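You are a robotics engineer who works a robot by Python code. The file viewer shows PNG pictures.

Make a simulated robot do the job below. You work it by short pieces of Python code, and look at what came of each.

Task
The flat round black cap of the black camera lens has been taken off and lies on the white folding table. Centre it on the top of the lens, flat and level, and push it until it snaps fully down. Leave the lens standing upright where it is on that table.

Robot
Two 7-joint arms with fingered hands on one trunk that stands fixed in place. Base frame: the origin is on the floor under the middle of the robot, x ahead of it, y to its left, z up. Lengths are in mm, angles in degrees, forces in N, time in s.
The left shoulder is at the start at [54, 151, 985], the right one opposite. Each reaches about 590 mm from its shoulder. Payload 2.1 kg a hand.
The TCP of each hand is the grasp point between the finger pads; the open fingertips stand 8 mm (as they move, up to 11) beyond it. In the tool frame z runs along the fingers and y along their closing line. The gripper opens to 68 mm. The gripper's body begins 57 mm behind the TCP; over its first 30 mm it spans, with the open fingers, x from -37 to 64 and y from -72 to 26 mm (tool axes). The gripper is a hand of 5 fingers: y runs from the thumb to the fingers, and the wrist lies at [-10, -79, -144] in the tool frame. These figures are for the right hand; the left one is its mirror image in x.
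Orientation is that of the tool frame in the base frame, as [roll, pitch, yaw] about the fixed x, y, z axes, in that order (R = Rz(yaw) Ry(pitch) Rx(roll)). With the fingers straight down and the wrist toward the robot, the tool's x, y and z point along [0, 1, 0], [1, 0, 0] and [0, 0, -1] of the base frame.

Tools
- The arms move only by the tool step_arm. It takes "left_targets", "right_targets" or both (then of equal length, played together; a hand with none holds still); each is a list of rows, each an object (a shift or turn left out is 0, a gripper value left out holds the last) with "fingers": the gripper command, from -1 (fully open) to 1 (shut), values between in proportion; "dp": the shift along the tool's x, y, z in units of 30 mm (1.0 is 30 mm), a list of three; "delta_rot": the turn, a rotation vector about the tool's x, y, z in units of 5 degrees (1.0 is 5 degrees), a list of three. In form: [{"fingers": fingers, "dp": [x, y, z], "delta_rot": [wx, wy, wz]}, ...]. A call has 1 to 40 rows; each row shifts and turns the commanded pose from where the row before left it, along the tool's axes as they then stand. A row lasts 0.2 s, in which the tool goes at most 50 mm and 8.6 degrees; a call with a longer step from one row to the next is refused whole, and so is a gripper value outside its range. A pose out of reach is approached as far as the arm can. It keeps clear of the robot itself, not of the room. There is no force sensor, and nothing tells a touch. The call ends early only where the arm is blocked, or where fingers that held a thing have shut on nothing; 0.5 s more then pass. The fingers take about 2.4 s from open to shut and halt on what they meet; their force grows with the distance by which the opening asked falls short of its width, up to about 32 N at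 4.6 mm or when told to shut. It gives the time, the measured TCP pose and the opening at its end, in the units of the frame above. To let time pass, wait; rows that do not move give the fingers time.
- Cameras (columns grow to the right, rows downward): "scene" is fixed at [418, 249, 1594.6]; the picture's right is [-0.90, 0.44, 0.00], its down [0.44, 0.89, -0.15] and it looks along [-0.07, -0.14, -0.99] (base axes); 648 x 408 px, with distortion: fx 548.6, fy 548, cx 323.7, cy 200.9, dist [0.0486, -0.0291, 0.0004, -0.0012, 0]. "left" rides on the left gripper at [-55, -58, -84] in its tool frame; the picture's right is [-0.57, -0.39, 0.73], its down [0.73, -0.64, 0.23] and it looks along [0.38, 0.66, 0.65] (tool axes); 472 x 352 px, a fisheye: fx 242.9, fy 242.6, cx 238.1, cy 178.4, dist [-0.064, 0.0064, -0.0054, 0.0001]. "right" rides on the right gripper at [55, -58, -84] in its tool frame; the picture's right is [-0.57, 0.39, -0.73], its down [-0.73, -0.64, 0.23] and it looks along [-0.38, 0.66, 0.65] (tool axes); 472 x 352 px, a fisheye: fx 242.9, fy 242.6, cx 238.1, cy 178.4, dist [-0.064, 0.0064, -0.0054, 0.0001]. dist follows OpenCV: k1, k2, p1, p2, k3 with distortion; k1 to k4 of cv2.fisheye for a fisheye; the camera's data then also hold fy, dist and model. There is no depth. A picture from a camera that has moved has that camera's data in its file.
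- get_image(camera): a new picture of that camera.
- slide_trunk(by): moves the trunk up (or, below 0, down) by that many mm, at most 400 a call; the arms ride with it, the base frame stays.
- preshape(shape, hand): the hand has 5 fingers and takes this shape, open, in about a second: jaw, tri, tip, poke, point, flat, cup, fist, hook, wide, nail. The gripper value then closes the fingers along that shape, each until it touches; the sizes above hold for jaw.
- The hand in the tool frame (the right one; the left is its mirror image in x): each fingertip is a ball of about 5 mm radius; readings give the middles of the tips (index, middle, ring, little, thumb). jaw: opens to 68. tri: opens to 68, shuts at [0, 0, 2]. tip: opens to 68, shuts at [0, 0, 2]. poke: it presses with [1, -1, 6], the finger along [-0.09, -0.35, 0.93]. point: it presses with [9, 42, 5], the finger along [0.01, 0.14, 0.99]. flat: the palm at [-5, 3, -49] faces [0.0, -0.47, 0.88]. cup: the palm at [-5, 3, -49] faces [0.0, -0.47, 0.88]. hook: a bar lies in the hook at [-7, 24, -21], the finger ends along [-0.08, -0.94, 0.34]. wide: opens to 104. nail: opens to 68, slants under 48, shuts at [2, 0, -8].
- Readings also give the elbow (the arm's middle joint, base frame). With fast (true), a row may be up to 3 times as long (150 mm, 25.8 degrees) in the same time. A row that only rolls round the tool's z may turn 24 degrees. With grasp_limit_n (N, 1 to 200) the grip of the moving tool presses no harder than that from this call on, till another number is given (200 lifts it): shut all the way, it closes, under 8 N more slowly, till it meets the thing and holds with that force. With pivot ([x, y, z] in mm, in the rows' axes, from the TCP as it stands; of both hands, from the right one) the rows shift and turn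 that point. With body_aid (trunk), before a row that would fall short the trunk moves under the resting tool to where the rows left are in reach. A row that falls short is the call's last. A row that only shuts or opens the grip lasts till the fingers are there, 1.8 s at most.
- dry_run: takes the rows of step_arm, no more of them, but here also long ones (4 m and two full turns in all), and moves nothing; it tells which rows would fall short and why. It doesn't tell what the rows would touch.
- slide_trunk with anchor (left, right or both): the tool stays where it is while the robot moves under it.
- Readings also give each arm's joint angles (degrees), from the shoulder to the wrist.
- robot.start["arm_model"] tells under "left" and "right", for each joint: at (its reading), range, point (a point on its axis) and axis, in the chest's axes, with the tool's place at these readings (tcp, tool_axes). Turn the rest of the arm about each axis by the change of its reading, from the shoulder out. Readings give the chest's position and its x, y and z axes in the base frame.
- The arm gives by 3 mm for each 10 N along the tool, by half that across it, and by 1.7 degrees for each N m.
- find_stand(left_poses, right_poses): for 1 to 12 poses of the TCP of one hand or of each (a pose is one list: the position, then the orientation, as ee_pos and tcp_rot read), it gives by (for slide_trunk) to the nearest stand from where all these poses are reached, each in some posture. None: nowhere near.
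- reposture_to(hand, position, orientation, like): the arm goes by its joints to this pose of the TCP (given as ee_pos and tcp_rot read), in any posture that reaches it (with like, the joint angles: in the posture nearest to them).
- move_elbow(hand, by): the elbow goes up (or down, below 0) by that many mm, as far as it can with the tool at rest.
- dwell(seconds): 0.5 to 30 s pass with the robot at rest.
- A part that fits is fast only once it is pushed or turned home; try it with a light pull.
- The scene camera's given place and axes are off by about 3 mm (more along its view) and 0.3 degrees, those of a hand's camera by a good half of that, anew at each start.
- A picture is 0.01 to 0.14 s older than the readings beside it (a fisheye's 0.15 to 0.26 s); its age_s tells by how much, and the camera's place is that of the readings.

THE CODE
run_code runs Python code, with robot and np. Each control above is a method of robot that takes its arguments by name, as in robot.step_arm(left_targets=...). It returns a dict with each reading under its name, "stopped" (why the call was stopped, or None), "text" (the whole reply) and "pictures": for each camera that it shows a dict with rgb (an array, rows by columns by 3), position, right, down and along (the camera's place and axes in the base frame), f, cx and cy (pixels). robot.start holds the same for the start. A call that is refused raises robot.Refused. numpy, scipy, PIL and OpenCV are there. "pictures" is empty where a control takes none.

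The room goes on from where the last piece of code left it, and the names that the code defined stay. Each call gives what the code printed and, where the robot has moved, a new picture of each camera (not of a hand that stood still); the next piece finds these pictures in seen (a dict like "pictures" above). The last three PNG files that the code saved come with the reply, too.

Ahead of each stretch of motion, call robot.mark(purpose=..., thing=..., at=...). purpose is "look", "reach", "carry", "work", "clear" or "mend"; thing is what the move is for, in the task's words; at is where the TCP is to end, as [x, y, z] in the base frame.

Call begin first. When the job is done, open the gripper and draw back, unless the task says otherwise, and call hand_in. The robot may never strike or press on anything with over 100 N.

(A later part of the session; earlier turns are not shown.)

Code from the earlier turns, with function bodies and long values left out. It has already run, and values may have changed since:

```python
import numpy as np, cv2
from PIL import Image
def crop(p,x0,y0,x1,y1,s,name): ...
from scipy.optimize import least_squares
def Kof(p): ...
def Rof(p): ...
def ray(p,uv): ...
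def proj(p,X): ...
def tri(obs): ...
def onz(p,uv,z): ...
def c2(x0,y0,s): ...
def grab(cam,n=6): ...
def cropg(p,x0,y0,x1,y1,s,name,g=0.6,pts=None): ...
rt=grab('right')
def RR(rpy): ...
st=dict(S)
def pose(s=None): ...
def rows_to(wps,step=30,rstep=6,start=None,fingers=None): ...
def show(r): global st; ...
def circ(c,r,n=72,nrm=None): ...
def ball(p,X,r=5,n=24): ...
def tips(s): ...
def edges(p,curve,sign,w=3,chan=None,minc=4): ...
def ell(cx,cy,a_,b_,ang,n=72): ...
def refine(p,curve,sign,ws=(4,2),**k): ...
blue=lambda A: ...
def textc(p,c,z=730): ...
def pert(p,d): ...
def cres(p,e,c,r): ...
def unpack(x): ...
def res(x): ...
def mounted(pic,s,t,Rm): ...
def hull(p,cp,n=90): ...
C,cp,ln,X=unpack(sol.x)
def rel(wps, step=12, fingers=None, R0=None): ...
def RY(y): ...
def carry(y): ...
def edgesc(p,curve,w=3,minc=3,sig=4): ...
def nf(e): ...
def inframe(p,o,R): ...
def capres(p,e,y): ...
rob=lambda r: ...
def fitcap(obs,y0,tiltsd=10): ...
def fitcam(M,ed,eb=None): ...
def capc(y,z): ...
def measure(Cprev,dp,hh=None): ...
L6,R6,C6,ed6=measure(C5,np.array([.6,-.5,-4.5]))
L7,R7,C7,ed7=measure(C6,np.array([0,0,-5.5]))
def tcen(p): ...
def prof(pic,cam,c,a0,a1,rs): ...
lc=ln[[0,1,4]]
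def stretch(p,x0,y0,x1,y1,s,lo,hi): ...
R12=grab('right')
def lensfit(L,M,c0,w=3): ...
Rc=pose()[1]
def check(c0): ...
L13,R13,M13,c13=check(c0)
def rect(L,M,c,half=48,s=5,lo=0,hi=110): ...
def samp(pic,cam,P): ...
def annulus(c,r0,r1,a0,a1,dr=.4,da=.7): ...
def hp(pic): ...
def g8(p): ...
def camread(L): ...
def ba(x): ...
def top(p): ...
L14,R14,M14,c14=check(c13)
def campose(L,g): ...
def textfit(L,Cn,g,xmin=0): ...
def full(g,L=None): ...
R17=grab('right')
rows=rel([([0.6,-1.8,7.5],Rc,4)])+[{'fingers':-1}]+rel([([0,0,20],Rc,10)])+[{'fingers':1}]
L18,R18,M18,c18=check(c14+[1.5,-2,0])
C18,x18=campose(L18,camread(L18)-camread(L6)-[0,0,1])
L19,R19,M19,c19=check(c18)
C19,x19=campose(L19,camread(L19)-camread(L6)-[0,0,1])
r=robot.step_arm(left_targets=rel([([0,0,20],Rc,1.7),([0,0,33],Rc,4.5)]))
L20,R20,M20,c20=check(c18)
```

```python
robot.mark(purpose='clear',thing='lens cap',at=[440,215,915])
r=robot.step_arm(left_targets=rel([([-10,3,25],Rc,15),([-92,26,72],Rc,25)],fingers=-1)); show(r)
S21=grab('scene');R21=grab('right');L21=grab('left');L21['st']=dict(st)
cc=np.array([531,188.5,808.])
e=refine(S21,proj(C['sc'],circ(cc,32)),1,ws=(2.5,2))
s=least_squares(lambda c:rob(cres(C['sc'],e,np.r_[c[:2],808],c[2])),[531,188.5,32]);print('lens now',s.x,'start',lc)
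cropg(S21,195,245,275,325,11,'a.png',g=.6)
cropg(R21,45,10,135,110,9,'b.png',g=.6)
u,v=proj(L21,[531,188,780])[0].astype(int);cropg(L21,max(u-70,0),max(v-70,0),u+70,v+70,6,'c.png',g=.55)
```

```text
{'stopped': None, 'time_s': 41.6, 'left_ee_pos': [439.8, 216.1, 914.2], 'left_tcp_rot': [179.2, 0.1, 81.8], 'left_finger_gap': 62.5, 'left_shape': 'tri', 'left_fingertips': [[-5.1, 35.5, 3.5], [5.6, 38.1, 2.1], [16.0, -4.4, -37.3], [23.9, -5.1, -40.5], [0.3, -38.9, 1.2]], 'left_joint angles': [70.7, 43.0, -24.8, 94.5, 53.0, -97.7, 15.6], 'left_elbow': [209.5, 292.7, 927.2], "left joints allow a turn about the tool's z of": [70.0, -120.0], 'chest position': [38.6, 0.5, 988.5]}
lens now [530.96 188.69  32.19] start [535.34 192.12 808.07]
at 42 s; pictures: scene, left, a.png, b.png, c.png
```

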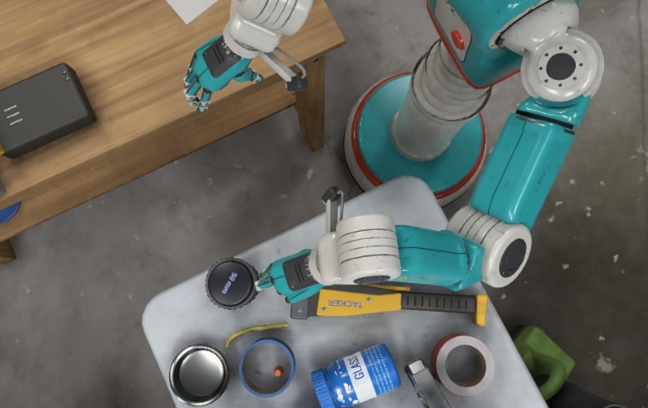

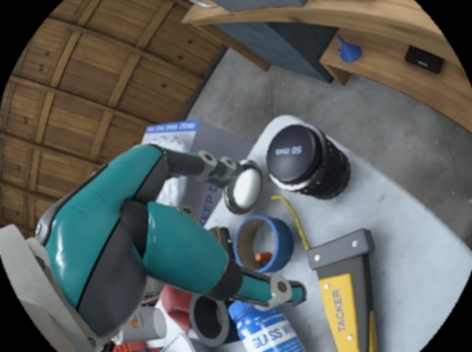

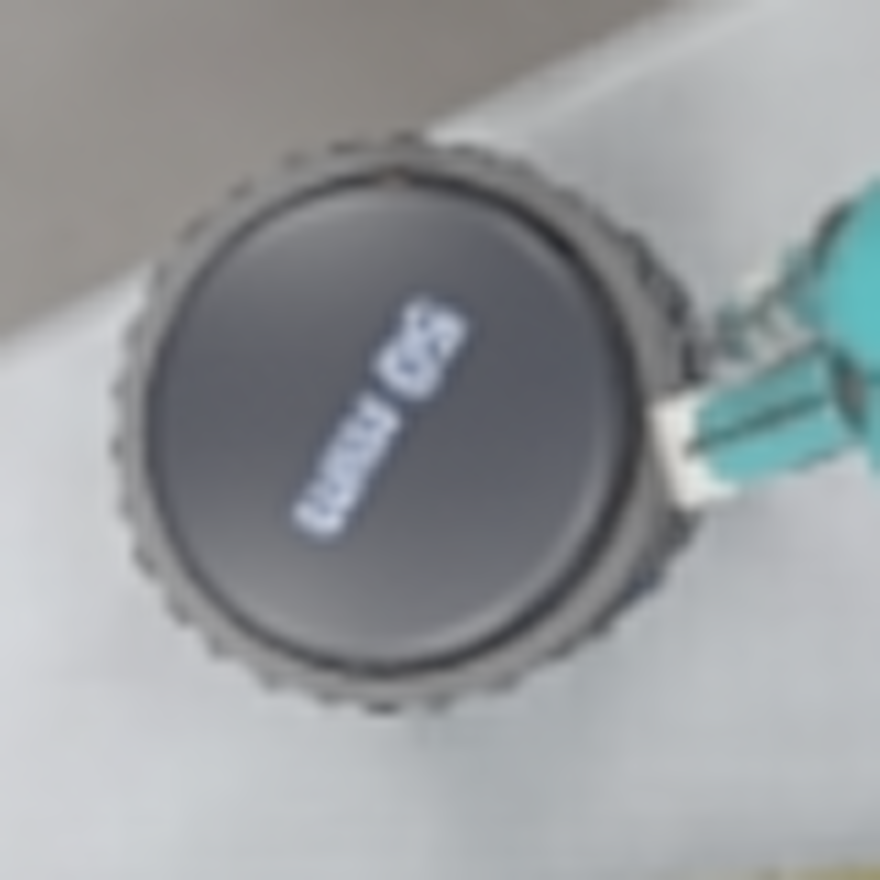

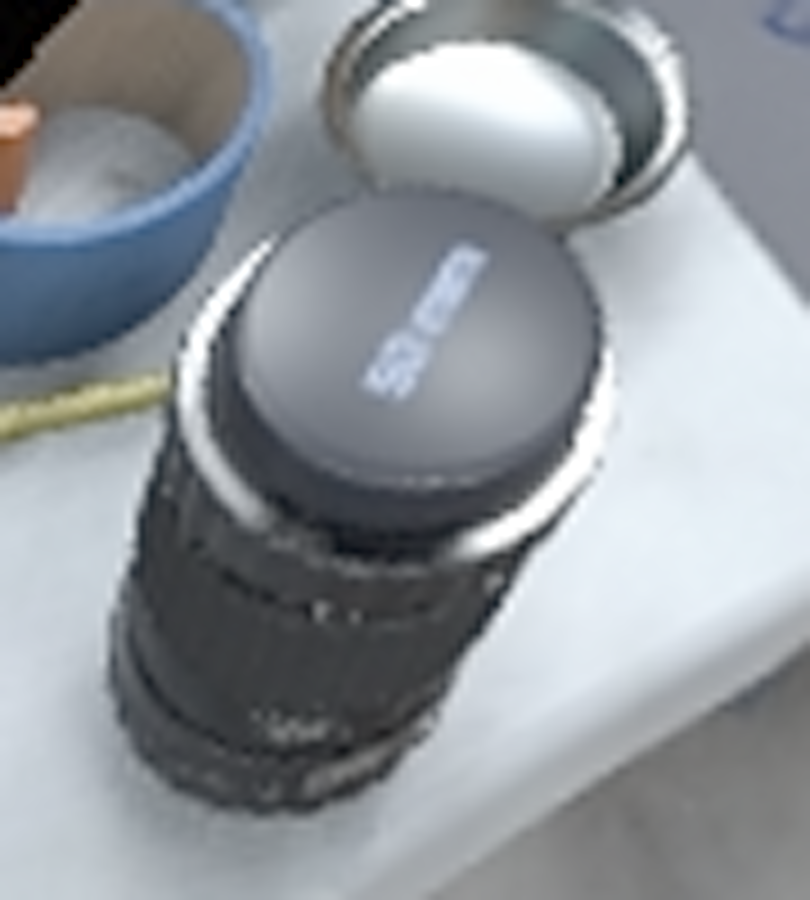

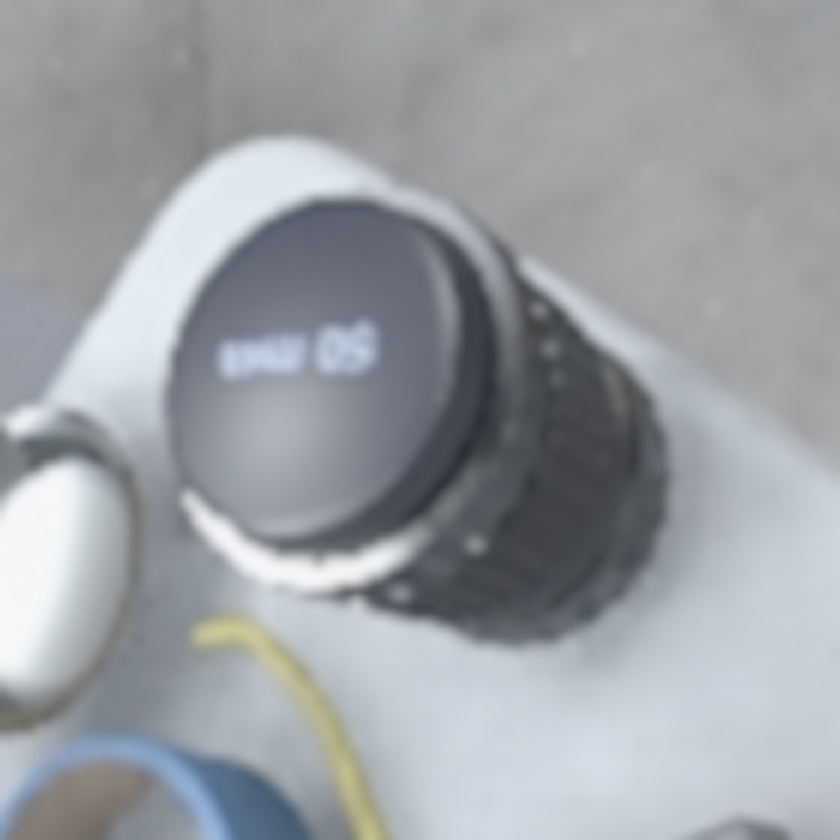

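Request:
hand_in()

```text
Handed in.
```

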